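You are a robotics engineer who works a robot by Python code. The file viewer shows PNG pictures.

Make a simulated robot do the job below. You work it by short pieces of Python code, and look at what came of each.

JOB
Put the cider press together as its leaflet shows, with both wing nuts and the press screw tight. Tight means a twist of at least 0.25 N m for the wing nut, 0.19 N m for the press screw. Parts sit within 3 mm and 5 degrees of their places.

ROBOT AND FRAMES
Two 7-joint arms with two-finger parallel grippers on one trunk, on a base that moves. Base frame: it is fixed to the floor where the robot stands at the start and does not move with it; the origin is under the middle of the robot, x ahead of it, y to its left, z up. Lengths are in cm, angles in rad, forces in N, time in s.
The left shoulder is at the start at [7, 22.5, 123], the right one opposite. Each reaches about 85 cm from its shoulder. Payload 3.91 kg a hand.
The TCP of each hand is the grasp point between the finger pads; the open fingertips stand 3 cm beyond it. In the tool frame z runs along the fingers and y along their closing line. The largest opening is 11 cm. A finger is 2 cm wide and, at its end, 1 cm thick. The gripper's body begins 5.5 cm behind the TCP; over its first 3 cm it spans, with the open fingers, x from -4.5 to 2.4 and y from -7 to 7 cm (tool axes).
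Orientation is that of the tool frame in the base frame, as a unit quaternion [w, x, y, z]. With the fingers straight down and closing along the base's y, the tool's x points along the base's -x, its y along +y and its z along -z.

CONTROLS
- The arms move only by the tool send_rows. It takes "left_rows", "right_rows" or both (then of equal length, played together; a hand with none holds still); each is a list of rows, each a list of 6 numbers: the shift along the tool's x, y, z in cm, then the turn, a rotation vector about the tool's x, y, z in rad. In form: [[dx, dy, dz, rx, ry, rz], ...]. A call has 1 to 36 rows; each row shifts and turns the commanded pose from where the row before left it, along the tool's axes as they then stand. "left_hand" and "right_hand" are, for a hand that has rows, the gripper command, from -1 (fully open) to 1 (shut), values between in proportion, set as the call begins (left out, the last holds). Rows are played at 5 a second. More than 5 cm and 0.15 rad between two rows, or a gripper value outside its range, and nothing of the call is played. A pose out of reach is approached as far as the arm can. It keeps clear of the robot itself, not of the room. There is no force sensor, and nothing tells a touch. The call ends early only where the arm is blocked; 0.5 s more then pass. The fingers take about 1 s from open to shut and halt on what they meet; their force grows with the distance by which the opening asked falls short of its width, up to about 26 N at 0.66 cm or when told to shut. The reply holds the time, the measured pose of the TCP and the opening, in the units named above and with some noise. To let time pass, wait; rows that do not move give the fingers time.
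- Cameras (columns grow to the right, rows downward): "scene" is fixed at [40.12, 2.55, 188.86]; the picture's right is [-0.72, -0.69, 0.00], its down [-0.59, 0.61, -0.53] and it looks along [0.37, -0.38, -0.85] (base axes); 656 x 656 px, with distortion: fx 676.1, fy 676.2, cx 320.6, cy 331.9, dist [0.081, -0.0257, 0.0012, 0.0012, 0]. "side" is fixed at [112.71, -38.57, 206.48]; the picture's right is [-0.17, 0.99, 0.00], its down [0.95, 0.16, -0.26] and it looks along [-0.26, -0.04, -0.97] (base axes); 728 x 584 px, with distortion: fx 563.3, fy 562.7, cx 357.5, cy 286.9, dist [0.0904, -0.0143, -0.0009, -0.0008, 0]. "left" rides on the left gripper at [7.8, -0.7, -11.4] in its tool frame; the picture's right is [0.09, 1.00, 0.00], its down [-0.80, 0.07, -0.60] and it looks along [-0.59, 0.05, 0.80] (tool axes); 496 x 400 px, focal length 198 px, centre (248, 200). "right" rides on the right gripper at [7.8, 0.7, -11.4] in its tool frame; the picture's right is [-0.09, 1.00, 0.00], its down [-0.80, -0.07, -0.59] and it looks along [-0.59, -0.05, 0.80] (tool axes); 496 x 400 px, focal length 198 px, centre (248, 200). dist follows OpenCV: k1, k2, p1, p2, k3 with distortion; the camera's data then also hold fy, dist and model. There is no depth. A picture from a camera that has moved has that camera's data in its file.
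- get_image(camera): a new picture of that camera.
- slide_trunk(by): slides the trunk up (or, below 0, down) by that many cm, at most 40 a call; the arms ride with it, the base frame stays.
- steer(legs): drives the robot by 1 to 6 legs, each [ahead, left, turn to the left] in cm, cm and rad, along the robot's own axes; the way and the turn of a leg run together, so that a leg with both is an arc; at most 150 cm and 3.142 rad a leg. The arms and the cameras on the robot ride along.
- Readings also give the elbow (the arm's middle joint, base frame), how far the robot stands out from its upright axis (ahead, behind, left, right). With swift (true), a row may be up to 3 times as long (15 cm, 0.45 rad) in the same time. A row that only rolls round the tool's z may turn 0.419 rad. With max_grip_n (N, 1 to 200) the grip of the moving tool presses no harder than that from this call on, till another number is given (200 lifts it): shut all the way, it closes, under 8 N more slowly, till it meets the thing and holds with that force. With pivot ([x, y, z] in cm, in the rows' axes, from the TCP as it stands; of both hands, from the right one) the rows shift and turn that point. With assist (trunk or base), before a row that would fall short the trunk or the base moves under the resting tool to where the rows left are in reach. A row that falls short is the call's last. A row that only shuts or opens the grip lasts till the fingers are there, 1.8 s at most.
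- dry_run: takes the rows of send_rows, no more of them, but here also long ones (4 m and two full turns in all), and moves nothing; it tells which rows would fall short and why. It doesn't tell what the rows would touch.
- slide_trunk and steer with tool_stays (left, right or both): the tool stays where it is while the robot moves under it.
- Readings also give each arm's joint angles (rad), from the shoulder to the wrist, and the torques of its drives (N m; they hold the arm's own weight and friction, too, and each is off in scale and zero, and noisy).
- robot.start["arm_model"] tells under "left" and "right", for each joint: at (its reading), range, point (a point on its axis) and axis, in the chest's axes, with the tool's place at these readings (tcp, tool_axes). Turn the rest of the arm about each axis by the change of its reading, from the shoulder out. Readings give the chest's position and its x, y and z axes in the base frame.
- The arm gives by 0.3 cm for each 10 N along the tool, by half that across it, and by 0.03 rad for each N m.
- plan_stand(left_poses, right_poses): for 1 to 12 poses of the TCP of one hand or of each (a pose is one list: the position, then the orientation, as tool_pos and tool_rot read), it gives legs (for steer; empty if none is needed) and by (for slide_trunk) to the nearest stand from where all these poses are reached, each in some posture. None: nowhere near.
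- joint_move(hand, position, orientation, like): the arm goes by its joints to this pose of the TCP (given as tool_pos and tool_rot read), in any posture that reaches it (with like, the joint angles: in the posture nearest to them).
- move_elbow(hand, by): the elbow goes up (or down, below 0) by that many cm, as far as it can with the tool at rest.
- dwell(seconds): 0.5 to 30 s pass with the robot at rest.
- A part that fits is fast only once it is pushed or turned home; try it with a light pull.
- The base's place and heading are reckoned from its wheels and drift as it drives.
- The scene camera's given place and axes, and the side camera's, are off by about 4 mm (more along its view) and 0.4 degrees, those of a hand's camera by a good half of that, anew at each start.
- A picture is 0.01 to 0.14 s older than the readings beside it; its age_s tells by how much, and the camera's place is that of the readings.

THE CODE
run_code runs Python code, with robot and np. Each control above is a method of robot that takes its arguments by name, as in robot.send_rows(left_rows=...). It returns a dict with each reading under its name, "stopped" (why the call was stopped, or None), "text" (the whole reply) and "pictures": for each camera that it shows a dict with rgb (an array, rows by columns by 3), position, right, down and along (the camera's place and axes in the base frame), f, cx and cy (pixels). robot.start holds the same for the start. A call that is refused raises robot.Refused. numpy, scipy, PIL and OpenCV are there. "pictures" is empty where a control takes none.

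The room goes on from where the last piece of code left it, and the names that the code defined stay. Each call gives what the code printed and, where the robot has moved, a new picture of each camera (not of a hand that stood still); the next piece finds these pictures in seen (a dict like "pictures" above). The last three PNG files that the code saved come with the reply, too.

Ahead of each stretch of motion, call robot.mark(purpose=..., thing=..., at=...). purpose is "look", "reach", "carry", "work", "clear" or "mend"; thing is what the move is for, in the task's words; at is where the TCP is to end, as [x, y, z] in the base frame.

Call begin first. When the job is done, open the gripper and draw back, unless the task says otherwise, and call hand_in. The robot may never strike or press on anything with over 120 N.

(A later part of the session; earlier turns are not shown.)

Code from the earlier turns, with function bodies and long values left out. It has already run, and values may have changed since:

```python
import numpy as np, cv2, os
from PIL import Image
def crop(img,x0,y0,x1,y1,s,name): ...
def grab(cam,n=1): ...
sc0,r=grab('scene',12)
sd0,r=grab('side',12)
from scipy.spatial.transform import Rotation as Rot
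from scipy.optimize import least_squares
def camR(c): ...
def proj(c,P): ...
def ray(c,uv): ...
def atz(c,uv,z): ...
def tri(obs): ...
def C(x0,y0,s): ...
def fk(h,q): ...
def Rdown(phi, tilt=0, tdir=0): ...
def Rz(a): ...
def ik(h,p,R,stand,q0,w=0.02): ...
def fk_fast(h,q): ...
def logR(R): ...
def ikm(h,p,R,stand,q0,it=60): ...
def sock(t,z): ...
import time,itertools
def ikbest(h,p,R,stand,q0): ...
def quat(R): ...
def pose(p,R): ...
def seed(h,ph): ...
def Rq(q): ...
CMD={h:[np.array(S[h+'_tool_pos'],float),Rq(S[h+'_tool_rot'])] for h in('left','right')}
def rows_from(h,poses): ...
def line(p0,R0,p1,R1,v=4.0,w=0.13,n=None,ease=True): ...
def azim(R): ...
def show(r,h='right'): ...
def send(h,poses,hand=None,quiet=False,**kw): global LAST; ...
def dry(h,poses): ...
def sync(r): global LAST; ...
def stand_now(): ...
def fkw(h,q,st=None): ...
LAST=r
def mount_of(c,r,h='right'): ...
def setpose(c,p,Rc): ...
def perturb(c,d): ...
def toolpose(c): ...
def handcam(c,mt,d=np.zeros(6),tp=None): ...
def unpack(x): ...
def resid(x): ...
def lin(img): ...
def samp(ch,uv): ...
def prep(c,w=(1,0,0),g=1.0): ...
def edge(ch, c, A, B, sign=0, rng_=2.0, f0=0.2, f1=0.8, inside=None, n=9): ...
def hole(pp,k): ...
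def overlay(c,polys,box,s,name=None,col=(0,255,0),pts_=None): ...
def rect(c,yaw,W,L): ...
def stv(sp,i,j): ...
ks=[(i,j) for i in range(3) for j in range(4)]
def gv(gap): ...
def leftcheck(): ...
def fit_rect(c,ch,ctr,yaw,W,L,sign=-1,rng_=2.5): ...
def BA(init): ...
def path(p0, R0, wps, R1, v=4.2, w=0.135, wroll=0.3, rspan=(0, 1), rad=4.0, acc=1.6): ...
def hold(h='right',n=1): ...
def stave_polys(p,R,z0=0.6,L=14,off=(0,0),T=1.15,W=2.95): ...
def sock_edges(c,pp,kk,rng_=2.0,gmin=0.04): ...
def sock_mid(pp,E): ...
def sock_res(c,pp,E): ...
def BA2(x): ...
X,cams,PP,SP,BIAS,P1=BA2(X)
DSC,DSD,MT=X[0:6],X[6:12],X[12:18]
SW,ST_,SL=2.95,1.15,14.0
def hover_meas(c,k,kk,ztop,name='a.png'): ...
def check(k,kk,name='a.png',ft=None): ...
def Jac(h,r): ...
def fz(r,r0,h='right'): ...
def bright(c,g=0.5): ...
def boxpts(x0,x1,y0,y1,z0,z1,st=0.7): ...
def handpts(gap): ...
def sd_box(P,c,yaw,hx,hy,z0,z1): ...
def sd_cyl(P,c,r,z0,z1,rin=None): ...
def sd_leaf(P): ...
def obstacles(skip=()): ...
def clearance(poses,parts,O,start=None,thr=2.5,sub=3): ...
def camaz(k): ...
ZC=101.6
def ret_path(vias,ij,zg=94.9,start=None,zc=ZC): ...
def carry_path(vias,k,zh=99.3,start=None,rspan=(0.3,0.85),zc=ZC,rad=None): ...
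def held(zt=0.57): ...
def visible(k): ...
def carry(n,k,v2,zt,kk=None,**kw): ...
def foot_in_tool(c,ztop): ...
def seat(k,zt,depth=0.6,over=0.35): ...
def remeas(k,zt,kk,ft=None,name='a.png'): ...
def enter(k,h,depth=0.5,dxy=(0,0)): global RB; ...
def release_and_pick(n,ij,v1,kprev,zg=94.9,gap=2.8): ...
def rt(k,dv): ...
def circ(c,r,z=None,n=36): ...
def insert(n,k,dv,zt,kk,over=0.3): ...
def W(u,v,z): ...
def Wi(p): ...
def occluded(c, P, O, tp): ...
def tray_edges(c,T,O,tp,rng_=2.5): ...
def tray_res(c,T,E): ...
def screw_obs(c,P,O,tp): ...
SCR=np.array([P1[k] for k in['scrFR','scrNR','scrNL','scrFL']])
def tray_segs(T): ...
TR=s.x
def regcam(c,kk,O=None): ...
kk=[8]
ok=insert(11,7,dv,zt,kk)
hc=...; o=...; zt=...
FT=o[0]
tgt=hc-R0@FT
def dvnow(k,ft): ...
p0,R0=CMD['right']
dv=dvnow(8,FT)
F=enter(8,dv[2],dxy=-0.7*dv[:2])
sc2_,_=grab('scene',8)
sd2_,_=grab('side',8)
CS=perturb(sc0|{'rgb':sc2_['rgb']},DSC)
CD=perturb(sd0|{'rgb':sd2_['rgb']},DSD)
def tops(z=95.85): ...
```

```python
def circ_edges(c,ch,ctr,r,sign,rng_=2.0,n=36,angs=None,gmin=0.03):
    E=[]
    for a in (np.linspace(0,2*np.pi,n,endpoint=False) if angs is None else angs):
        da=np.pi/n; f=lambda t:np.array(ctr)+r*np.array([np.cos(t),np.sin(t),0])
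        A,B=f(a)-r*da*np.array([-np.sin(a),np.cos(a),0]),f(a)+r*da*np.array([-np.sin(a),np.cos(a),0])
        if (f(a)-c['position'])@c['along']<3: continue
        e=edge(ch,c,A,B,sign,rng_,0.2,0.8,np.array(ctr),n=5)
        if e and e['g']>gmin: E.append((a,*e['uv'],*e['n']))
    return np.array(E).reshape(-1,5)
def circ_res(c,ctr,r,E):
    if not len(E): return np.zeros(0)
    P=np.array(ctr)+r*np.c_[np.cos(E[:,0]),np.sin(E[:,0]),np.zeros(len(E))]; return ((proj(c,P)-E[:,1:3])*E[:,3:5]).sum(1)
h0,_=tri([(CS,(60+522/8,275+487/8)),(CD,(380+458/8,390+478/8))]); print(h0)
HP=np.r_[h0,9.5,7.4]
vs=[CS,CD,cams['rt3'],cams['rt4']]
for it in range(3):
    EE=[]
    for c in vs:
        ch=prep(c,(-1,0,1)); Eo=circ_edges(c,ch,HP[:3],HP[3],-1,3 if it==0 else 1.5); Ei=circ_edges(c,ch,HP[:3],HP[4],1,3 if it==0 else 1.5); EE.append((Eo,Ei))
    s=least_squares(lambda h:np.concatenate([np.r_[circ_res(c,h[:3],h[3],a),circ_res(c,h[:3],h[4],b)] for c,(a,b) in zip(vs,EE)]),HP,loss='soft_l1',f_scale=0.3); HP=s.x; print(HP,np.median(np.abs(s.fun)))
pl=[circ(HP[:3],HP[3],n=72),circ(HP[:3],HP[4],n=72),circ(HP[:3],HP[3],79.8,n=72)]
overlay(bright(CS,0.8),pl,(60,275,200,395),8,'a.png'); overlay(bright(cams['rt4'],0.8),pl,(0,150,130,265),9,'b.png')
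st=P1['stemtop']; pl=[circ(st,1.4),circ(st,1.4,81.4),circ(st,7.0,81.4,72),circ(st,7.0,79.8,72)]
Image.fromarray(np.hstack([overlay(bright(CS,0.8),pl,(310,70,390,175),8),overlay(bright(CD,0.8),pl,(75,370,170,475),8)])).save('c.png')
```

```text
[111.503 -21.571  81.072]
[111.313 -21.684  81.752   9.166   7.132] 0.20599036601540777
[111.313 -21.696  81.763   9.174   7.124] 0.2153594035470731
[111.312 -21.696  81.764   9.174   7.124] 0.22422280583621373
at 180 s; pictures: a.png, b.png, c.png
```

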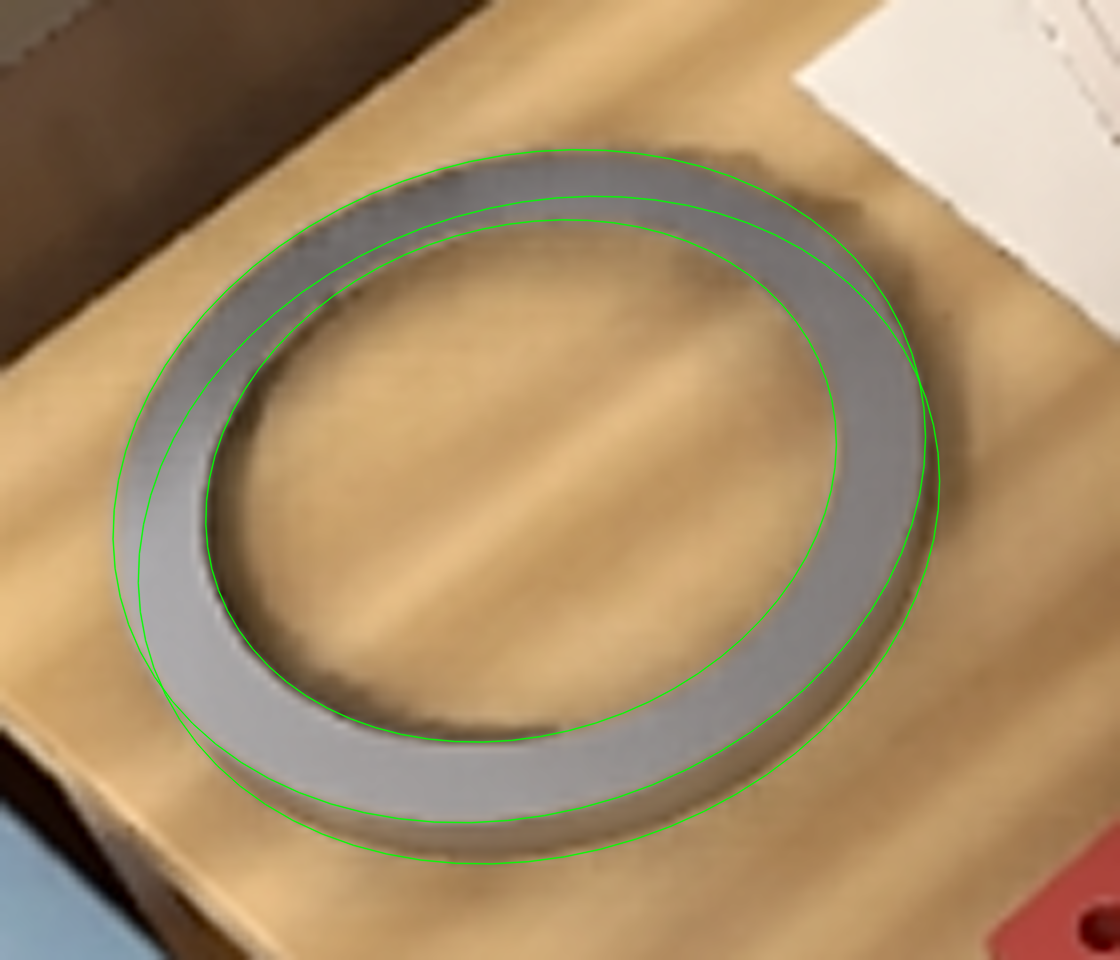

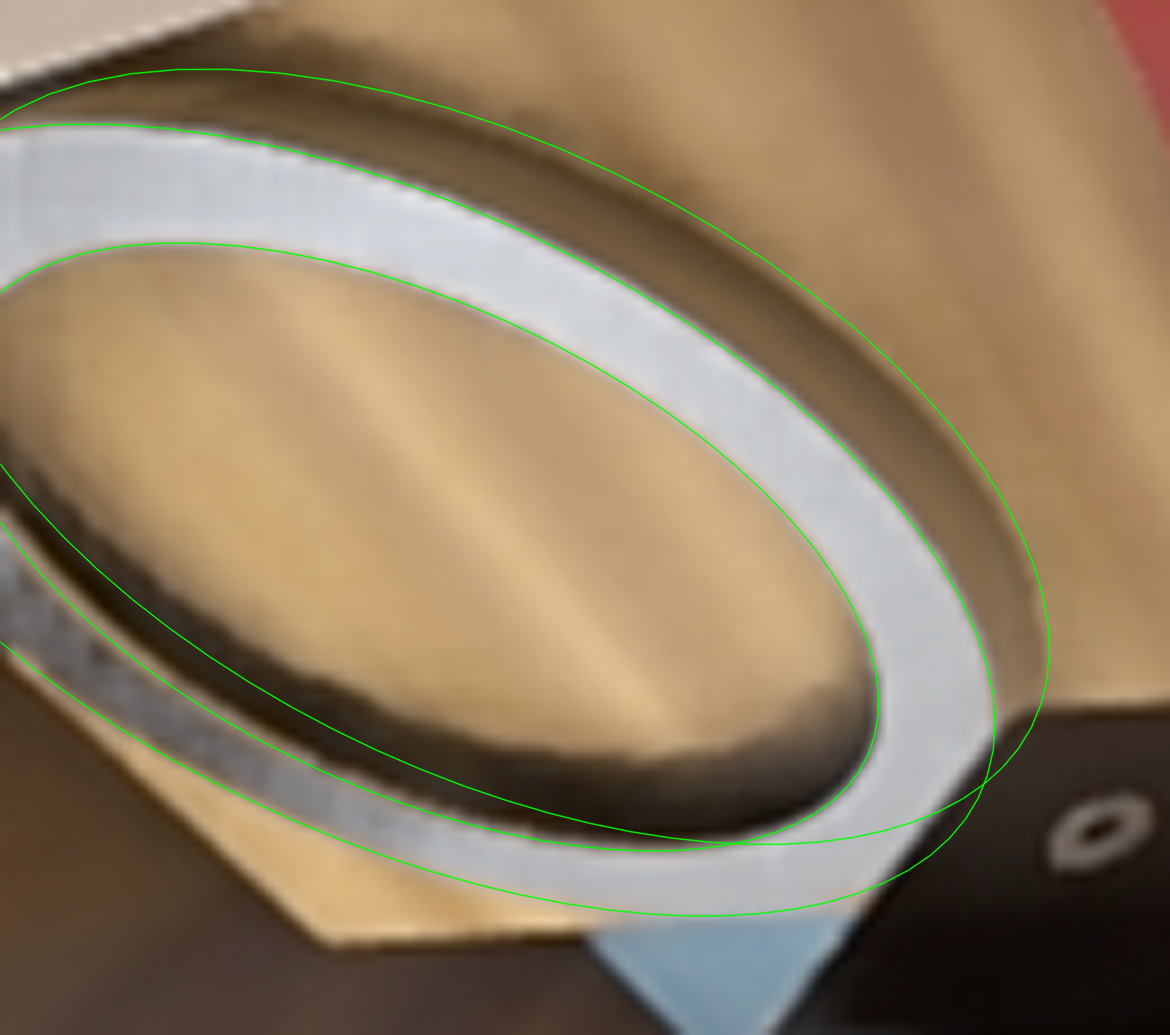

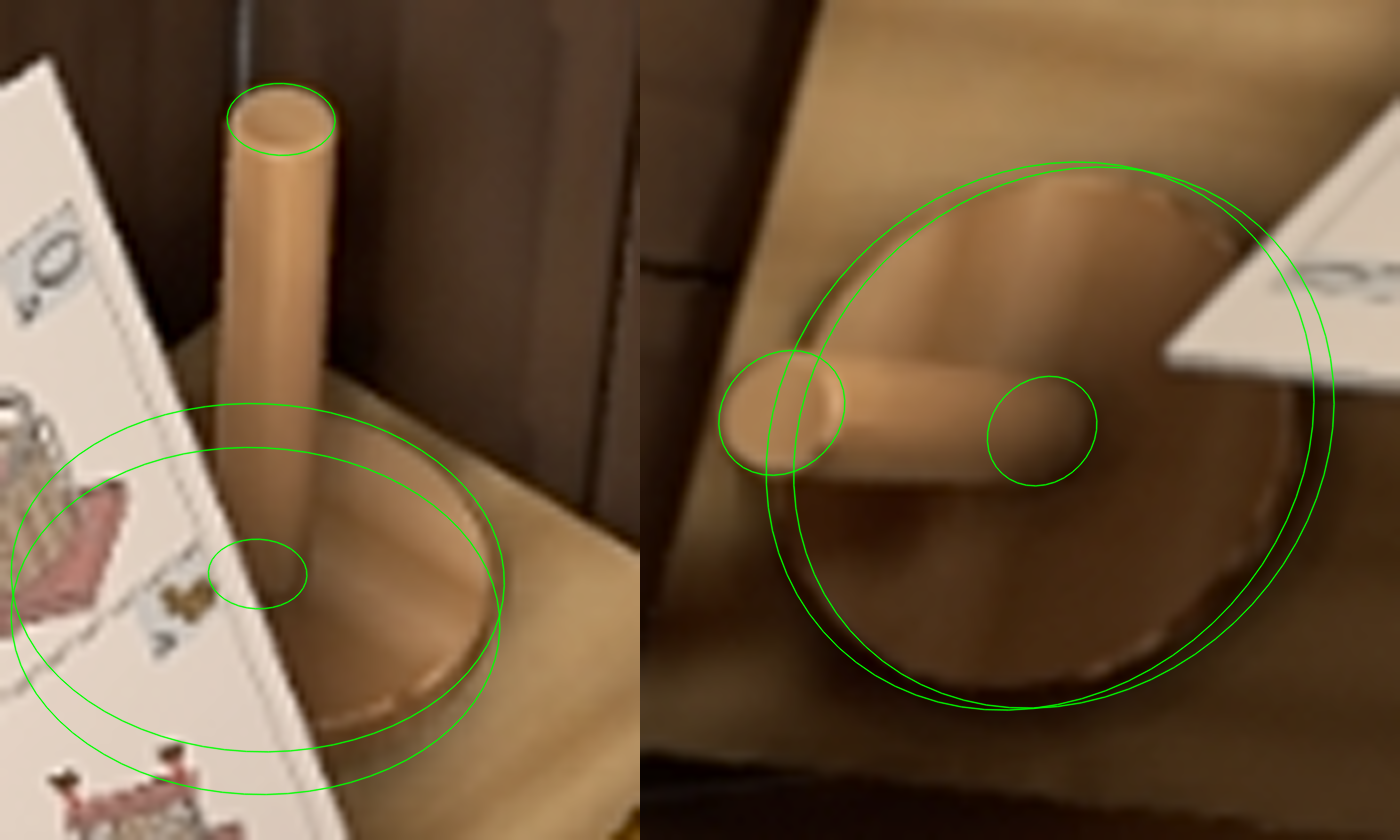

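```python
def hp(t,z,c=HP): return (c[0]+8.15*np.cos(np.radians(t)),c[1]+8.15*np.sin(np.radians(t)),z)
def seedR(ph): return np.array([1.9,0.5,-2.15,1.6,-1.1,0.2,np.clip(1.1-np.radians(ph-270),-2.9,2.9)])
G={'hoop pick':[(hp(195,83.2),465,0,0),(hp(195,101),465,0,0)],
 'hoop place':[(hp(47,97.5,PP),317,0,0),(hp(47,104,PP),317,0,0)],
 'plate pick':[((117.2,-87.7,95.5),340,25,-20),((115,-87,113),340,25,-20)],
 'plate place':[((79.1,-55,97.3),300,25,10),((79.1,-55,114),300,25,10)],
 'sleeves':[((88,-81.2,97.5),270,0,0),((79.6,-67.7,121),270,0,0),((78.6,-42.2,121),270,0,0),((78.6,-42.2,98.8),270,0,0),((79.6,-67.7,98.8),270,0,0)],
 'beam':[((93,-35.9,83.2),272,0,0),((79.1,-55,107),272,0,0)],
 'nutL':[((84.1,-22.8,83.2),270,0,0),((78.6,-42.2,106),270,0,0)],
 'nutR':[((102.4,-88.1,83.2),270,0,0),((79.6,-67.7,106),270,0,0)],
 'screw':[((88.3,-88,89),270,0,0),((79.1,-55,111),270,0,0)]}
def evalg(st3,poses,czs=(112,120,128,136,143)):
    best=(-9,0)
    for cz in czs:
        m=9
        for p,ph,tl,td in poses:
            m=min(m,ikbest('right',p,Rdown(ph,tl,td),(*st3,cz),seedR(ph))[1])
            if m<best[0]: break
        if m>best[0]: best=(round(float(m),2),cz)
    return best
t0=time.time()
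for st3 in [(44,-42,0.3),(46,-44,0.15),(42,-40,0.15),(40,-38,0.3),(40,-41,0.0),(40,-35,0.1),(37,-37,0.15)]:
    print(st3,{k:evalg(st3,v) for k,v in G.items()},round(time.time()-t0))
```

```text
(44, -42, 0.3) {'hoop pick': (0.1, 120), 'hoop place': (0.4, 143), 'plate pick': (0.4, 136), 'plate place': (-0.53, 128), 'sleeves': (0.01, 136), 'beam': (0.18, 143), 'nutL': (0.27, 112), 'nutR': (0.09, 136), 'screw': (0.04, 120)} 2
(46, -44, 0.15) {'hoop pick': (-0.17, 112), 'hoop place': (0.42, 143), 'plate pick': (0.42, 136), 'plate place': (-0.09, 143), 'sleeves': (-0.0, 143), 'beam': (0.23, 143), 'nutL': (0.13, 112), 'nutR': (0.09, 136), 'screw': (0.17, 143)} 4
(42, -40, 0.15) {'hoop pick': (-0.26, 112), 'hoop place': (0.41, 143), 'plate pick': (0.15, 120), 'plate place': (-0.02, 143), 'sleeves': (-0.07, 143), 'beam': (0.23, 143), 'nutL': (0.25, 112), 'nutR': (-0.07, 128), 'screw': (0.25, 143)} 5
(40, -38, 0.3) {'hoop pick': (-0.03, 120), 'hoop place': (0.39, 143), 'plate pick': (0.05, 128), 'plate place': (-0.19, 120), 'sleeves': (0.19, 136), 'beam': (0.27, 143), 'nutL': (0.28, 136), 'nutR': (0.19, 120), 'screw': (0.2, 143)} 7
(40, -41, 0.0) {'hoop pick': (-1.12, 112), 'hoop place': (0.43, 143), 'plate pick': (-1.02, 112), 'plate place': (0.15, 143), 'sleeves': (0.19, 143), 'beam': (0.28, 120), 'nutL': (-0.01, 112), 'nutR': (0.01, 112), 'screw': (0.38, 143)} 10
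(40, -35, 0.1) {'hoop pick': (-0.28, 112), 'hoop place': (0.41, 143), 'plate pick': (-1.04, 112), 'plate place': (0.06, 143), 'sleeves': (-0.06, 143), 'beam': (0.27, 136), 'nutL': (0.31, 120), 'nutR': (-0.17, 120), 'screw': (0.3, 143)} 12
(37, -37, 0.15) {'hoop pick': (-1.01, 112), 'hoop place': (0.41, 143), 'plate pick': (-1.09, 112), 'plate place': (0.12, 143), 'sleeves': (-0.02, 143), 'beam': (0.28, 136), 'nutL': (0.3, 112), 'nutR': (-0.26, 120), 'screw': (0.31, 143)} 15
at 180 s; pictures: none, as the robot has not moved
```

```python
crop(sc0['rgb'],250,540,330,656,8,'a.png')
print('leg foot',atz(CS,(290,626),0),atz(CS,(298,618),0),'shelf',atz(CS,(512,528),0),atz(CS,(505,523),0))
def multi(p,R,st,ph):
    best=None
    for s0 in ([1.9,0.5,-2.15,1.6,-1.1,0.2],[1.5,0.3,-2.0,0.7,-1.0,0.4],[2.3,0.8,-2.0,2.2,-1.0,0.3],[1.3,0.6,-1.9,2.1,-1.0,-0.4],[1.9,0.4,-1.2,1.2,-1.2,-0.3]):
        o=ikbest('right',p,R,st,np.r_[s0,seedR(ph)[6]])
        if best is None or o[1]>best[1]: best=o
    return best
for st3 in [(44,-42,0.3),(46,-43,0.35),(42,-41,0.35)]:
    print(st3)
    for nm,p,ph,tl,td in [('hoop180',hp(180,83.2),450,0,0),('hoop180',hp(180,83.2),270,0,0),('hoop200',hp(200,83.2),290,0,0),('hoop165',hp(165,83.2),435,0,0),('plate v',(117.2,-87.7,95.5),300,0,0),('plate v hi',(113,-87,113),300,0,0),('plate15',(117.2,-87.7,95.5),340,15,-20),
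        ('place v',(79.1,-55,97.3),300,0,0),('place v hi',(79.1,-55,116),300,0,0),('pl15 hi',(79.1,-55,116),270,15,-90),('pl15 hi',(79.1,-55,116),450,15,90),('slv',(79.6,-67.7,121),270,0,0),('slvL',(78.6,-42.2,121),270,0,0),('nutR',(102.4,-88.1,83.2),270,0,0),('screw',(88.3,-88,89),270,0,0)]:
        print('  ',nm,ph,[ (cz,round(float(multi(p,Rdown(ph,tl,td),(*st3,cz),ph)[1]),2)) for cz in (112,120,128,136,143)])
```

```text
leg foot [ 64.583 -14.905   0.   ] [ 64.404 -17.65    0.   ] shelf [ 37.701 -75.158   0.   ] [ 39.871 -74.957   0.   ]
(44, -42, 0.3)
   hoop180 450 [(112, 0.07), (120, -0.08), (128, -0.54), (136, -1.11), (143, -1.22)]
   hoop180 270 [(112, 0.07), (120, -0.08), (128, -0.54), (136, -1.11), (143, -1.25)]
   hoop200 290 [(112, 0.2), (120, 0.13), (128, -0.26), (136, -1.07), (143, -1.21)]
   hoop165 435 [(112, -0.13), (120, -0.33), (128, -1.03), (136, -1.18), (143, -1.3)]
   plate v 300 [(112, -0.54), (120, -0.46), (128, -1.03), (136, -1.12), (143, -1.2)]
   plate v hi 300 [(112, -0.69), (120, -0.74), (128, -0.57), (136, -0.26), (143, -0.1)]
   plate15 340 [(112, 0.13), (120, 0.25), (128, 0.39), (136, 0.18), (143, -1.04)]
   place v 300 [(112, -0.01), (120, -0.02), (128, 0.08), (136, 0.24), (143, 0.41)]
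   place v hi 300 [(112, -0.21), (120, -0.05), (128, 0.01), (136, -0.03), (143, 0.02)]
   pl15 hi 270 [(112, -0.21), (120, -0.03), (128, 0.07), (136, 0.04), (143, 0.09)]
   pl15 hi 450 [(112, -0.19), (120, -0.08), (128, -0.02), (136, -0.05), (143, -0.0)]
   slv 270 [(112, -0.52), (120, -0.52), (128, -0.54), (136, 0.01), (143, 0.0)]
   slvL 270 [(112, -0.06), (120, 0.14), (128, 0.26), (136, 0.19), (143, 0.19)]
   nutR 270 [(112, 0.14), (120, 0.34), (128, 0.51), (136, 0.35), (143, -1.02)]
   screw 270 [(112, 0.42), (120, 0.56), (128, 0.71), (136, 0.69), (143, 0.83)]
(46, -43, 0.35)
   hoop180 450 [(112, 0.2), (120, 0.14), (128, -0.16), (136, -1.05), (143, -1.19)]
   hoop180 270 [(112, 0.2), (120, 0.14), (128, -0.16), (136, -1.06), (143, -1.19)]
   hoop200 290 [(112, 0.32), (120, 0.28), (128, 0.13), (136, -85.18), (143, -1.15)]
   hoop165 435 [(112, 0.09), (120, -0.03), (128, -0.47), (136, -1.11), (143, -1.21)]
   plate v 300 [(112, -0.61), (120, 0.23), (128, 0.31), (136, -1.01), (143, -1.12)]
   plate v hi 300 [(112, -0.84), (120, -0.79), (128, -0.19), (136, 0.08), (143, 0.22)]
   plate15 340 [(112, 0.16), (120, 0.3), (128, 0.46), (136, 0.42), (143, 0.16)]
   place v 300 [(112, -0.11), (120, -0.11), (128, -0.01), (136, 0.17), (143, 0.35)]
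   place v hi 300 [(112, -0.26), (120, -0.09), (128, -0.08), (136, -0.12), (143, -0.07)]
   pl15 hi 270 [(112, -0.26), (120, -0.07), (128, -0.02), (136, -0.05), (143, 0.01)]
   pl15 hi 450 [(112, -0.24), (120, -0.14), (128, -0.12), (136, -0.17), (143, -0.1)]
   slv 270 [(112, -0.62), (120, -0.04), (128, -0.73), (136, -0.09), (143, -0.1)]
   slvL 270 [(112, -0.08), (120, 0.13), (128, 0.2), (136, 0.12), (143, 0.12)]
   nutR 270 [(112, 0.04), (120, 0.3), (128, 0.53), (136, 0.55), (143, 0.22)]
   screw 270 [(112, 0.37), (120, 0.51), (128, 0.68), (136, 0.86), (143, 0.91)]
(42, -41, 0.35)
   hoop180 450 [(112, 0.15), (120, -0.03), (128, -0.46), (136, -1.11), (143, -1.22)]
   hoop180 270 [(112, 0.15), (120, -0.03), (128, -0.46), (136, -1.11), (143, -1.25)]
   hoop200 290 [(112, 0.28), (120, 0.19), (128, -0.21), (136, -1.06), (143, -1.22)]
   hoop165 435 [(112, -0.1), (120, -0.28), (128, -1.03), (136, -1.16), (143, -1.29)]
   plate v 300 [(112, -1.04), (120, -1.05), (128, -1.1), (136, -1.17), (143, -1.23)]
   plate v hi 300 [(112, 62163.31), (120, -0.64), (128, -0.68), (136, 0.22), (143, 0.32)]
   plate15 340 [(112, 0.35), (120, 0.34), (128, 0.24), (136, -0.25), (143, -1.11)]
   place v 300 [(112, 0.01), (120, 0.01), (128, 0.1), (136, 0.25), (143, 0.43)]
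   place v hi 300 [(112, -0.26), (120, -0.13), (128, 0.0), (136, -0.0), (143, 0.05)]
   pl15 hi 270 [(112, -0.24), (120, -0.08), (128, 0.07), (136, 0.05), (143, 0.1)]
   pl15 hi 450 [(112, -0.27), (120, -0.19), (128, -0.15), (136, -0.01), (143, 0.04)]
   slv 270 [(112, -0.53), (120, -0.58), (128, -0.72), (136, 0.06), (143, 0.06)]
   slvL 270 [(112, -0.09), (120, 0.09), (128, 0.25), (136, 0.18), (143, 0.18)]
   nutR 270 [(112, 0.14), (120, 0.34), (128, 0.47), (136, 0.21), (143, -1.06)]
   screw 270 [(112, 0.42), (120, 0.56), (128, 0.72), (136, 0.74), (143, 0.85)]
at 180 s; pictures: a.png
```

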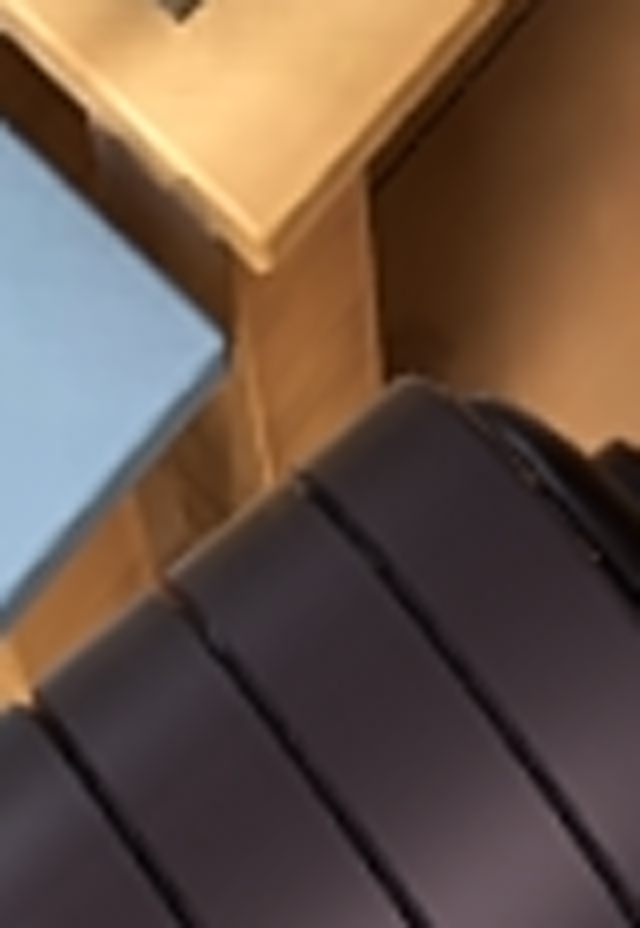

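```python
L_=[('hoop200',hp(200,83.2),290,0,0,(112,118)),('hooppl',hp(-43,97.5,PP),227,0,0,(128,136,143)),('hooppl2',hp(47,97.5,PP),317,0,0,(128,136,143)),('plate25',(117.2,-87.7,95.5),340,25,-25,(120,128,136)),
  ('pl25 hi',(79.1,-55,114),270,25,-90,(128,136,143)),('pl25 lo',(79.1,-55,97),270,25,-90,(128,136,143)),('slv',(79.6,-67.7,120.5),270,0,0,(136,143)),('slvL',(78.6,-42.2,120.5),270,0,0,(136,143)),('nutR',(102.4,-88.1,83.2),270,0,0,(120,128,136)),('screw hi',(79.1,-55,112),270,0,0,(136,143))]
for st3 in [(41,-39,0.33),(40,-38,0.33),(39,-37,0.38),(41,-39,0.25),(39,-38,0.45)]:
    print(st3,'leg',round(np.hypot(st3[0]-64.4,st3[1]+17.7),1))
    print('   ',{nm:[round(float(multi(p,Rdown(ph,tl,td),(*st3,cz),ph)[1]),2) for cz in czs] for nm,p,ph,tl,td,czs in L_})
```

```text
(41, -39, 0.33) leg 31.6
    {'hoop200': [0.27, 0.22], 'hooppl': [0.12, 0.34, 0.51], 'hooppl2': [0.3, 0.38, 0.48], 'plate25': [0.29, 0.24, 0.06], 'pl25 hi': [0.09, 0.11, 0.13], 'pl25 lo': [0.13, 0.17, 0.21], 'slv': [0.13, 0.13], 'slvL': [0.18, 0.18], 'nutR': [0.35, 0.3, -0.02], 'screw hi': [0.06, 0.14]}
(40, -38, 0.33) leg 31.7
    {'hoop200': [0.26, 0.19], 'hooppl': [0.36, 0.34, 0.52], 'hooppl2': [0.29, 0.38, 0.48], 'plate25': [0.33, 0.08, -1.03], 'pl25 hi': [0.06, 0.09, 0.11], 'pl25 lo': [0.12, 0.16, 0.22], 'slv': [0.17, 0.17], 'slvL': [0.19, 0.19], 'nutR': [0.32, 0.18, -1.03], 'screw hi': [0.06, 0.17]}
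(39, -37, 0.38) leg 31.9
    {'hoop200': [0.28, 0.29], 'hooppl': [0.03, 0.32, 0.53], 'hooppl2': [0.25, 0.37, 0.49], 'plate25': [0.25, 0.09, -1.05], 'pl25 hi': [-0.02, 0.03, 0.07], 'pl25 lo': [0.08, 0.14, 0.22], 'slv': [0.2, 0.2], 'slvL': [0.17, 0.17], 'nutR': [0.22, 0.1, -1.08], 'screw hi': [0.09, 0.1]}
(41, -39, 0.25) leg 31.6
    {'hoop200': [0.03, -0.08], 'hooppl': [0.21, 0.36, 0.5], 'hooppl2': [0.33, 0.4, 0.47], 'plate25': [0.2, 0.13, -1.01], 'pl25 hi': [0.14, 0.16, 0.16], 'pl25 lo': [0.16, 0.18, 0.22], 'slv': [0.16, 0.16], 'slvL': [0.25, 0.25], 'nutR': [0.38, 0.22, -1.01], 'screw hi': [0.11, 0.19]}
(39, -38, 0.45) leg 32.5
    {'hoop200': [0.3, 0.33], 'hooppl': [0.33, 0.46, 0.55], 'hooppl2': [0.22, 0.36, 0.5], 'plate25': [0.34, 0.12, -1.02], 'pl25 hi': [-0.06, -0.01, 0.04], 'pl25 lo': [0.05, 0.13, 0.22], 'slv': [0.16, 0.16], 'slvL': [0.13, 0.13], 'nutR': [0.31, 0.2, -1.04], 'screw hi': [0.05, 0.13]}
at 180 s; pictures: none, as the robot has not moved
```

```python
def Rroll(R0,deg): return Rz(np.radians(deg))@R0
def path2(p0,R0,wps,dyaw,R1=None,v=4.2,w=0.135,rspan=(0,1),rad=4.0,acc=1.6):
    # like path, with a signed yaw of any size, and an optional change of lean (R1 = final orientation)
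    Wp=[np.array(p0,float)]+[np.array(q,float) for q in wps]; pts=[Wp[0]]
    for i in range(1,len(Wp)-1):
        a,b,c=Wp[i-1],Wp[i],Wp[i+1]; la,lc=np.linalg.norm(b-a),np.linalg.norm(c-b); ri=rad[i-1] if hasattr(rad,'__len__') else rad
        ra=min(ri,la*(0.95 if i==1 else 0.5)); rc=min(ri,lc*(0.95 if i==len(Wp)-2 else 0.5))
        s0=b+(a-b)/la*ra; s1=b+(c-b)/lc*rc
        for t in np.linspace(0,1,15): pts.append((1-t)**2*s0+2*t*(1-t)*b+t*t*s1)
    pts.append(Wp[-1]); pts=np.array(pts); d=np.r_[0,np.cumsum(np.linalg.norm(np.diff(pts,axis=0),axis=1)+1e-9)]
    rv=np.zeros(3) if R1 is None else Rot.from_matrix(Rroll(R0,dyaw).T@R1).as_rotvec()
    ang=np.hypot(np.radians(dyaw),np.linalg.norm(rv))*1.02+1e-9
    ss=np.linspace(0,d[-1],400); P=np.c_[[np.interp(ss,d,pts[:,k]) for k in range(3)]].T
    u=np.clip((ss/d[-1]-rspan[0])/(rspan[1]-rspan[0]),0,1); u=0.5*u+0.5*u*u*(3-2*u)
    ds=np.diff(ss); sm=(ss[1:]+ss[:-1])/2; vv=np.minimum(v,np.sqrt(2*acc*np.minimum(sm,d[-1]-sm))+0.05)
    dt=np.maximum(ds/vv,np.diff(u)*ang/w); T=np.r_[0,np.cumsum(dt)]; n=int(np.ceil(T[-1])); out=[]
    for t in np.linspace(0,T[-1],n+1)[1:]:
        uu=np.interp(t,T,u); out.append((np.array([np.interp(t,T,P[:,k]) for k in range(3)]),Rroll(R0,dyaw*uu)@Rot.from_rotvec(rv*uu).as_matrix()))
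    return out
def okdry(pl):
    tx=robot.dry_run(right_rows=rows_from('right',pl))['text']; print(len(pl),tx); return 'every row is in reach' in tx
ST2=(41,-39,0.33); x,y,h=LAST['robot x, y, heading']
Gp=np.array(hp(200,0)); rel=Rz(-ST2[2])@(Gp-[ST2[0],ST2[1],0]); pre=np.array([x,y,0])+Rz(h)@rel; pre[2]=111.0; print(Gp,pre)
p0,R0=CMD['right']; dy=470-np.degrees(ST2[2]-h)-azim(R0)
a=path2(p0,R0,[(p0[0],p0[1],103),(84,-50,110),pre],dy,rspan=(0.12,1),rad=[2.5,10])
print(dy,clearance(a,handpts(3.0),obstacles(['s8']),None,3,2)); ok=okdry(a)
```

```text
[103.654 -24.484   0.   ] [ 94.855 -31.795 111.   ]
118.52449634197302 {('fing', 's7'): (1.48, 0), ('fing', 's9'): (1.61, 0)}
20 every row is in reach
at 180 s; pictures: scene, side
```

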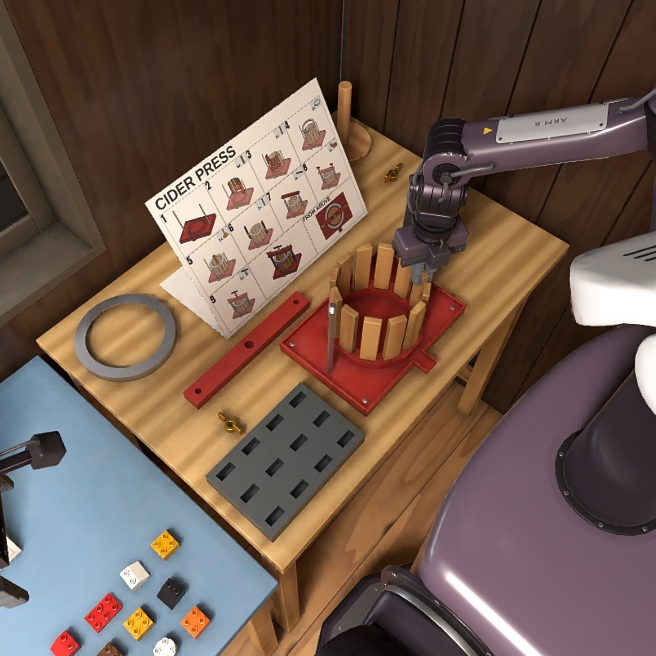

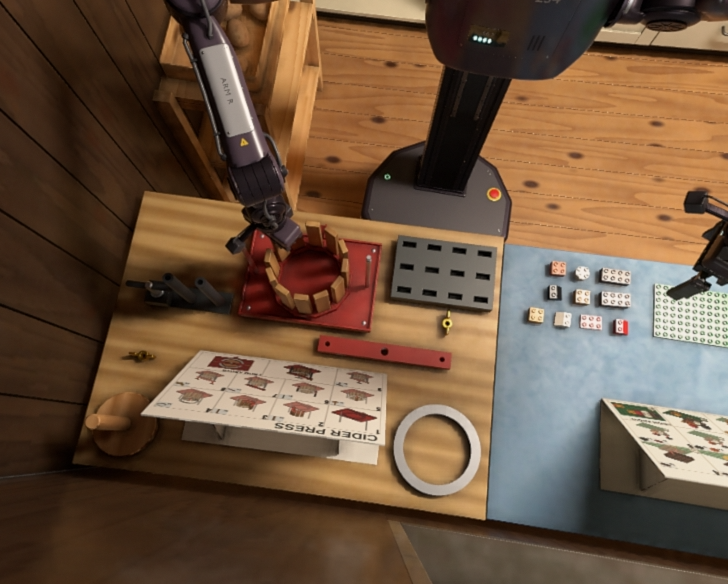

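```python
robot.mark(purpose='clear',thing='stave 12',at=[float(p0[0]),float(p0[1]),103.0])
send('right',hold(),hand=gv(4.4),quiet=True)
robot.mark(purpose='reach',thing='hoop',at=[103.65,-24.5,83.3])
r=send('right',a); assert not r['stopped']
PRE_DRIVE,_=grab('right',6)
x,y,h=r['robot x, y, heading']; th=ST2[2]-h; D=Rz(-h)@np.array([ST2[0]-x,ST2[1]-y,0]); leg=Rz(-th/2)@D/np.sinc(th/2/np.pi)*1.02
print(leg,th)
r=robot.steer(legs=[[float(leg[0]),float(leg[1]),float(th)]]); print(r['text']); sync(r)
```

```text
t 185.5 pos [ 94.93 -31.47 110.92] az 90.41 err [ 0.07  0.32 -0.08] rot err [-0.003  0.003 -0.003] gap 4.4 stop None
   q [1.901, -0.112, -2.388, 0.766, -1.169, 0.829, -2.248] tq [23.46, 1.52, 3.11, -6.48, -0.03, 0.21, -0.01] el [66.43, -42.87, 141.42] chest [31.6, -24.39, 133.02]
[  7.828 -16.166   0.   ] 0.339
t: 187.6
left_tool_pos: [72.14, 8.62, 119.97]
left_tool_rot: [0.001, -0.672, 0.741, -0.002]
left_finger_gap: 11.01
left_joint angles: [2.663, 0.939, -2.564, 1.857, -1.396, 0.525, -2.92]
left_joint torques: [13.82, -10.16, 7.09, -1.93, -0.08, 0.05, -0.11]
left_elbow: [42.05, 9.68, 149.04]
right_tool_pos: [104.16, -23.97, 110.79]
right_tool_rot: [0.001, 0.569, 0.822, -0.002]
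right_finger_gap: 4.4
right_joint angles: [1.899, -0.112, -2.389, 0.763, -1.168, 0.829, -2.248]
right_joint torques: [23.43, 1.08, 2.84, -6.68, -0.16, 0.23, -0.04]
right_elbow: [81.21, -44.23, 141.44]
trunk travel left (down, up): [-82.6, 11.4]
robot x, y, heading: [41.38, -39.69, 0.34]
stands out: [69.9, 26.5, 54.3, 28.5]
chest position: [42.17, -39.17, 132.92]
chest axes: [[0.9419, 0.336, -0.0052], [-0.336, 0.9419, -0.0008], [0.0046, 0.0025, 1.0]]
at 188 s; pictures: scene, right, left, side
```

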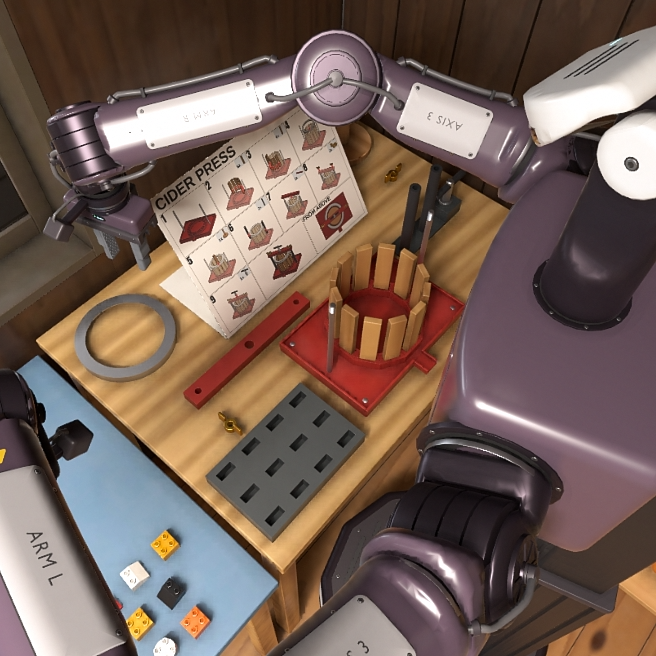

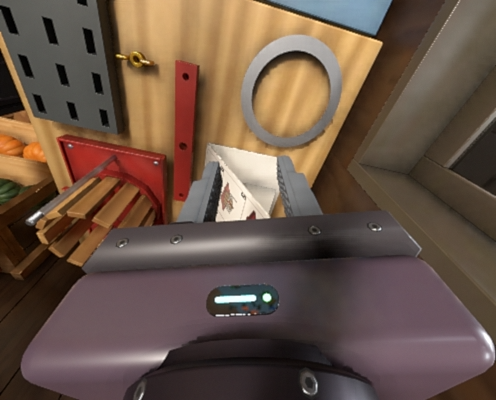

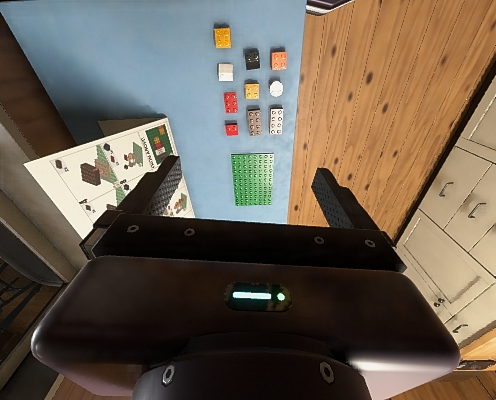

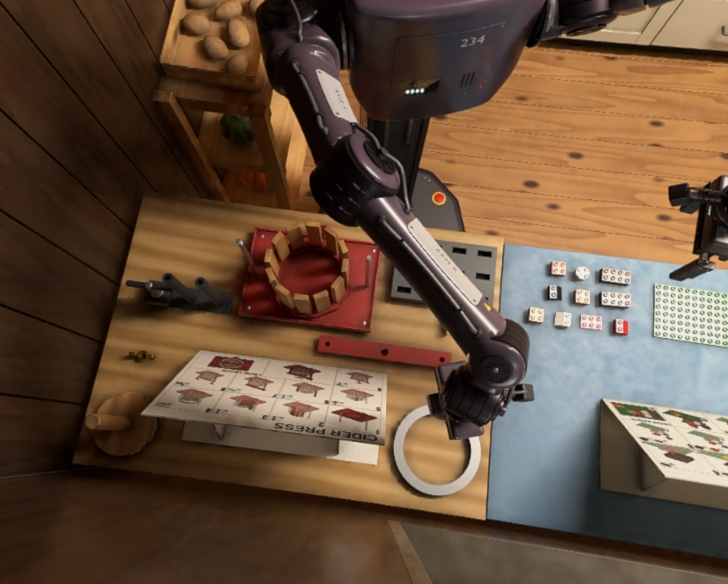

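```python
TO=np.zeros(3)   # odometry -> model: shift x,y and turn about the base's centre
BC=np.array([41.38,-39.69,0])
def o2m_p(p,T=None):
    T=TO if T is None else T; return Rz(T[2])@(np.array(p,float)-BC)+BC+[T[0],T[1],0]
def o2m_c(c,T=None):
    T=TO if T is None else T; return setpose(c,o2m_p(c['position'],T),camR(c)@Rz(T[2]).T)
_grab=grab
def grabm(n=8):
    c,_=_grab('right',n); return o2m_c(c)
c7,_=_grab('right',10); cc=handcam(c7,MT)
LM={'beamholeL':P1['beamholeL'],'beamholeM':P1['beamholeM'],'beamholeR':P1['beamholeR'],'scrFL':SCR[3],'scrNL':SCR[2]}
print({k:proj(cc,v)[0].round(1) for k,v in LM.items()})
overlay(cc,[circ(HP[:3],HP[3],n=72),circ(HP[:3],HP[4],n=72)]+[rect(np.r_[stv(SP,i,j)[:2],82.8],SP[3],1.4,3.2) for i,j in ks],(0,0,360,220),4,'a.png',pts_=list(LM.values()));
```

```text
{'beamholeL': array([185.1,  79.7]), 'beamholeM': array([182.1, 148.1]), 'beamholeR': array([180., 196.]), 'scrFL': array([154.9, 164.2]), 'scrNL': array([ 69.6, 146.5])}
at 188 s; pictures: a.png
```

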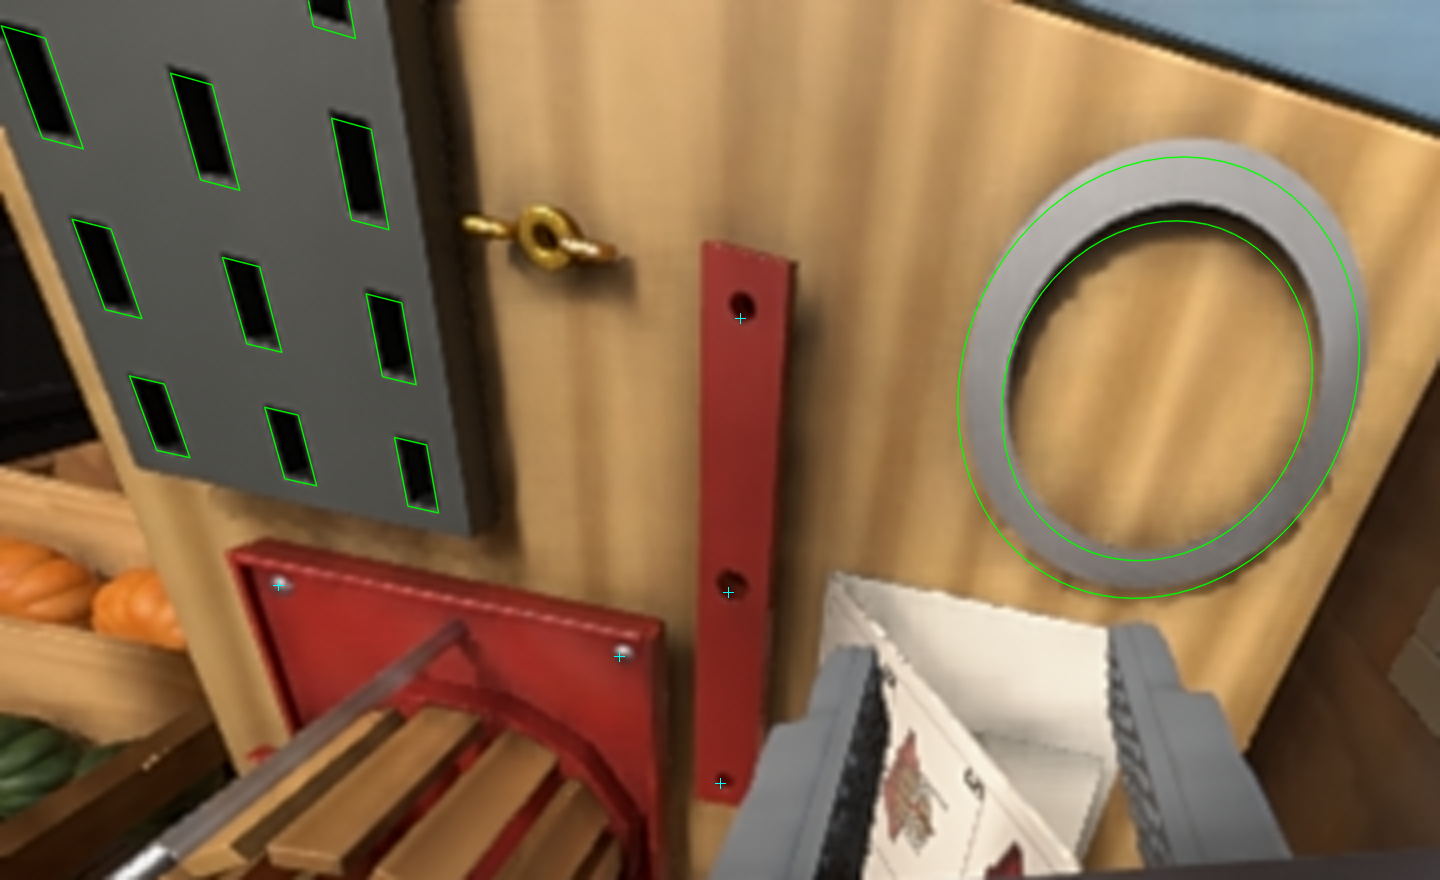

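```python
f7=C(0,0,4)
ob={'beamholeL':f7(742,306),'beamholeM':f7(733,585),'beamholeR':f7(724,781),'scrFL':f7(624,652),'scrNL':f7(281,583)}
x=np.r_[0.1,0,-0.01,np.zeros(6),82.8]
for it in range(3):
    cc=handcam(o2m_c(c7,x[:3]),MT,x[3:9]); ch=prep(c7,(-1,0,1)); rg=5 if it==0 else 1.5
    Eo=circ_edges(cc,ch,HP[:3],HP[3],-1,rg); Ei=circ_edges(cc,ch,HP[:3],HP[4],1,rg)
    ch=prep(c7,(0.3,0.6,0.1)); RO=[]
    for i,j in ks:
        if j<3:
            o=fit_rect(cc,ch,np.r_[stv(SP,i,j)[:2],x[9]],SP[3],1.3,3.1,sign=1,rng_=2.5)
            if o: RO.append(((i,j),proj(cc,o[0])[0]))
    def f(x):
        cc=handcam(o2m_c(c7,x[:3]),MT,x[3:9])
        return np.concatenate([circ_res(cc,HP[:3],HP[3],Eo)/1.2,circ_res(cc,HP[:3],HP[4],Ei)/1.2]+[(proj(cc,LM[k])[0]-u)/0.3 for k,u in ob.items()]+[(proj(cc,np.r_[stv(SP,*ij)[:2],x[9]])[0]-u)/0.5 for ij,u in RO]+[x[3:9]/[.07,.07,.07,.002,.002,.002]])
    s=least_squares(f,x,loss='soft_l1',x_scale='jac'); x=s.x; print(x.round(4),len(RO),np.median(np.abs(s.fun)))
TO=x[:3].copy()
def show(r,h='right'):
    p=o2m_p(r[h+'_tool_pos']);R=Rz(TO[2])@Rq(r[h+'_tool_rot'])
    print('t',r['t'],'pos',p.round(2),'az %.2f'%azim(R),'err',(p-CMD[h][0]).round(2),'rot err',Rot.from_matrix(R@CMD[h][1].T).as_rotvec().round(4),'gap',r[h+'_finger_gap'],'stop',r['stopped'])
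    print('   q',r[h+'_joint angles'],'tq',r[h+'_joint torques'],'el',r[h+'_elbow'],'chest',r['chest position'])
def grab(cam,n=1):
    c,r=_grab(cam,n); return (o2m_c(c) if cam=='right' else c),r
# commanded pose carried along with the base
pm=np.array([41.38,-39.69,0])+Rz(0.34+0.009)@(pre-[30.95,-24.64,0]); print(pm,LAST['right_tool_pos'])
CMD['right']=[o2m_p(pm),Rz(TO[2]+0.349)@a[-1][1]]; show(LAST)
print(toolpose(o2m_c(c7))[0]+x[3:6])
```

```text
[-0.243  0.01  -0.009  0.    -0.    -0.039  0.001 -0.    -0.    82.961] 8 0.14211890509106448
[-0.243  0.012 -0.009  0.    -0.    -0.045  0.001 -0.    -0.    82.958] 8 0.15238787085353378
[-0.243  0.013 -0.009 -0.    -0.    -0.046  0.001 -0.    -0.    82.958] 8 0.1598339517216793
[103.879 -24.561 111.   ] [104.16, -23.97, 110.79]
t 187.6 pos [104.06 -24.53 110.79] az 110.09 err [ 0.29  0.59 -0.21] rot err [-0.004  0.001  0.001] gap 4.4 stop None
   q [1.899, -0.112, -2.389, 0.763, -1.168, 0.829, -2.248] tq [23.43, 1.08, 2.84, -6.68, -0.16, 0.23, -0.04] el [81.21, -44.23, 141.44] chest [42.17, -39.17, 132.92]
[104.184 -24.493 110.911]
at 188 s; pictures: none, as the robot has not moved
```

```python
CMD['right'][0]=np.array([104.05,-24.7,111.0])
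r=robot.slide_trunk(by=-15); LAST=r; CMD['right'][0][2]-=15; show(r)
pl=line(*CMD['right'],(Gp[0],Gp[1],86.3),Rdown(470),v=3.5)
if okdry(pl): r=send('right',pl)
c,_=grab('right',8)
def reg_hoop(c,HPm,rg0=5):
    d=np.zeros(6); ch=prep(c,(-1,0,1)); tp=toolpose(c)
    for it in range(3):
        cc=handcam(c,MT,d); EE=[]
        for rr,sg in((HPm[3],-1),(HPm[4],1)):
            E=circ_edges(cc,ch,HPm[:3],rr,sg,rg0 if it==0 else 1.5,n=72)
            keep=[]
            for e in E:
                P=HPm[:3]+rr*np.array([np.cos(e[0]),np.sin(e[0]),0]); ts=np.linspace(0.03,0.97,60)[:,None]; q=(cc['position']*(1-ts)+P*ts-tp[0])@tp[1]
                g=LAST['right_finger_gap']/2
                keep.append(e[2]<200 and not((np.abs(q[:,0])<1.4)&(np.abs(q[:,1])>g-0.4)&(np.abs(q[:,1])<g+2.1)&(q[:,2]<3.4)).any())
            EE.append(E[np.array(keep,bool)])
        s=least_squares(lambda d:np.r_[circ_res(handcam(c,MT,d,tp),HPm[:3],HPm[3],EE[0])/0.6,circ_res(handcam(c,MT,d,tp),HPm[:3],HPm[4],EE[1])/0.6,d/[.1,.1,.1,.002,.002,.002]],d,loss='soft_l1',x_scale=[1,1,1,.03,.03,.03]); d=s.x
    print('reg',d.round(3),len(EE[0]),len(EE[1]),np.median(np.abs(s.fun)).round(2))
    return handcam(c,MT,d),(tp[0]+d[:3],Rot.from_rotvec(d[3:]).as_matrix()@tp[1])
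cc,tp=reg_hoop(c,HP); print(tp[0],tp[0]-CMD['right'][0],'radius',np.hypot(*(tp[0]-HP[:3])[:2]))
overlay(cc,[circ(HP[:3],HP[3],n=72),circ(HP[:3],HP[4],n=72),circ(HP[:3],HP[3],80.0,n=72)],(150,0,496,220),4,'a.png');
```

```text
t 190.0 pos [103.96 -24.49  96.07] az 110.09 err [-0.09  0.21  0.07] rot err [-0.004  0.001  0.001] gap 4.4 stop None
   q [1.895, -0.113, -2.388, 0.756, -1.175, 0.829, -2.255] tq [22.68, 0.58, 2.22, -7.24, 0.08, 0.35, -0.02] el [81.36, -44.23, 126.1] chest [42.01, -39.24, 118.14]
5 every row is in reach
t 192.2 pos [103.56 -24.56  86.12] az 110.09 err [-0.1  -0.07 -0.18] rot err [-0.004  0.001  0.002] gap 4.4 stop None
   q [1.688, -0.101, -2.318, 0.693, -1.121, 0.642, -2.257] tq [23.33, -0.19, 3.01, -5.41, -0.05, 0.37, -0.1] el [82.09, -44.13, 119.95] chest [41.99, -39.19, 117.84]
reg [-0.054 -0.073  0.146  0.002 -0.    -0.   ] 49 26 0.83
[103.535 -24.512  86.1  ] [-0.118 -0.028 -0.2  ] radius 8.270706136076267
at 192 s; pictures: scene, right, left, side, a.png
```

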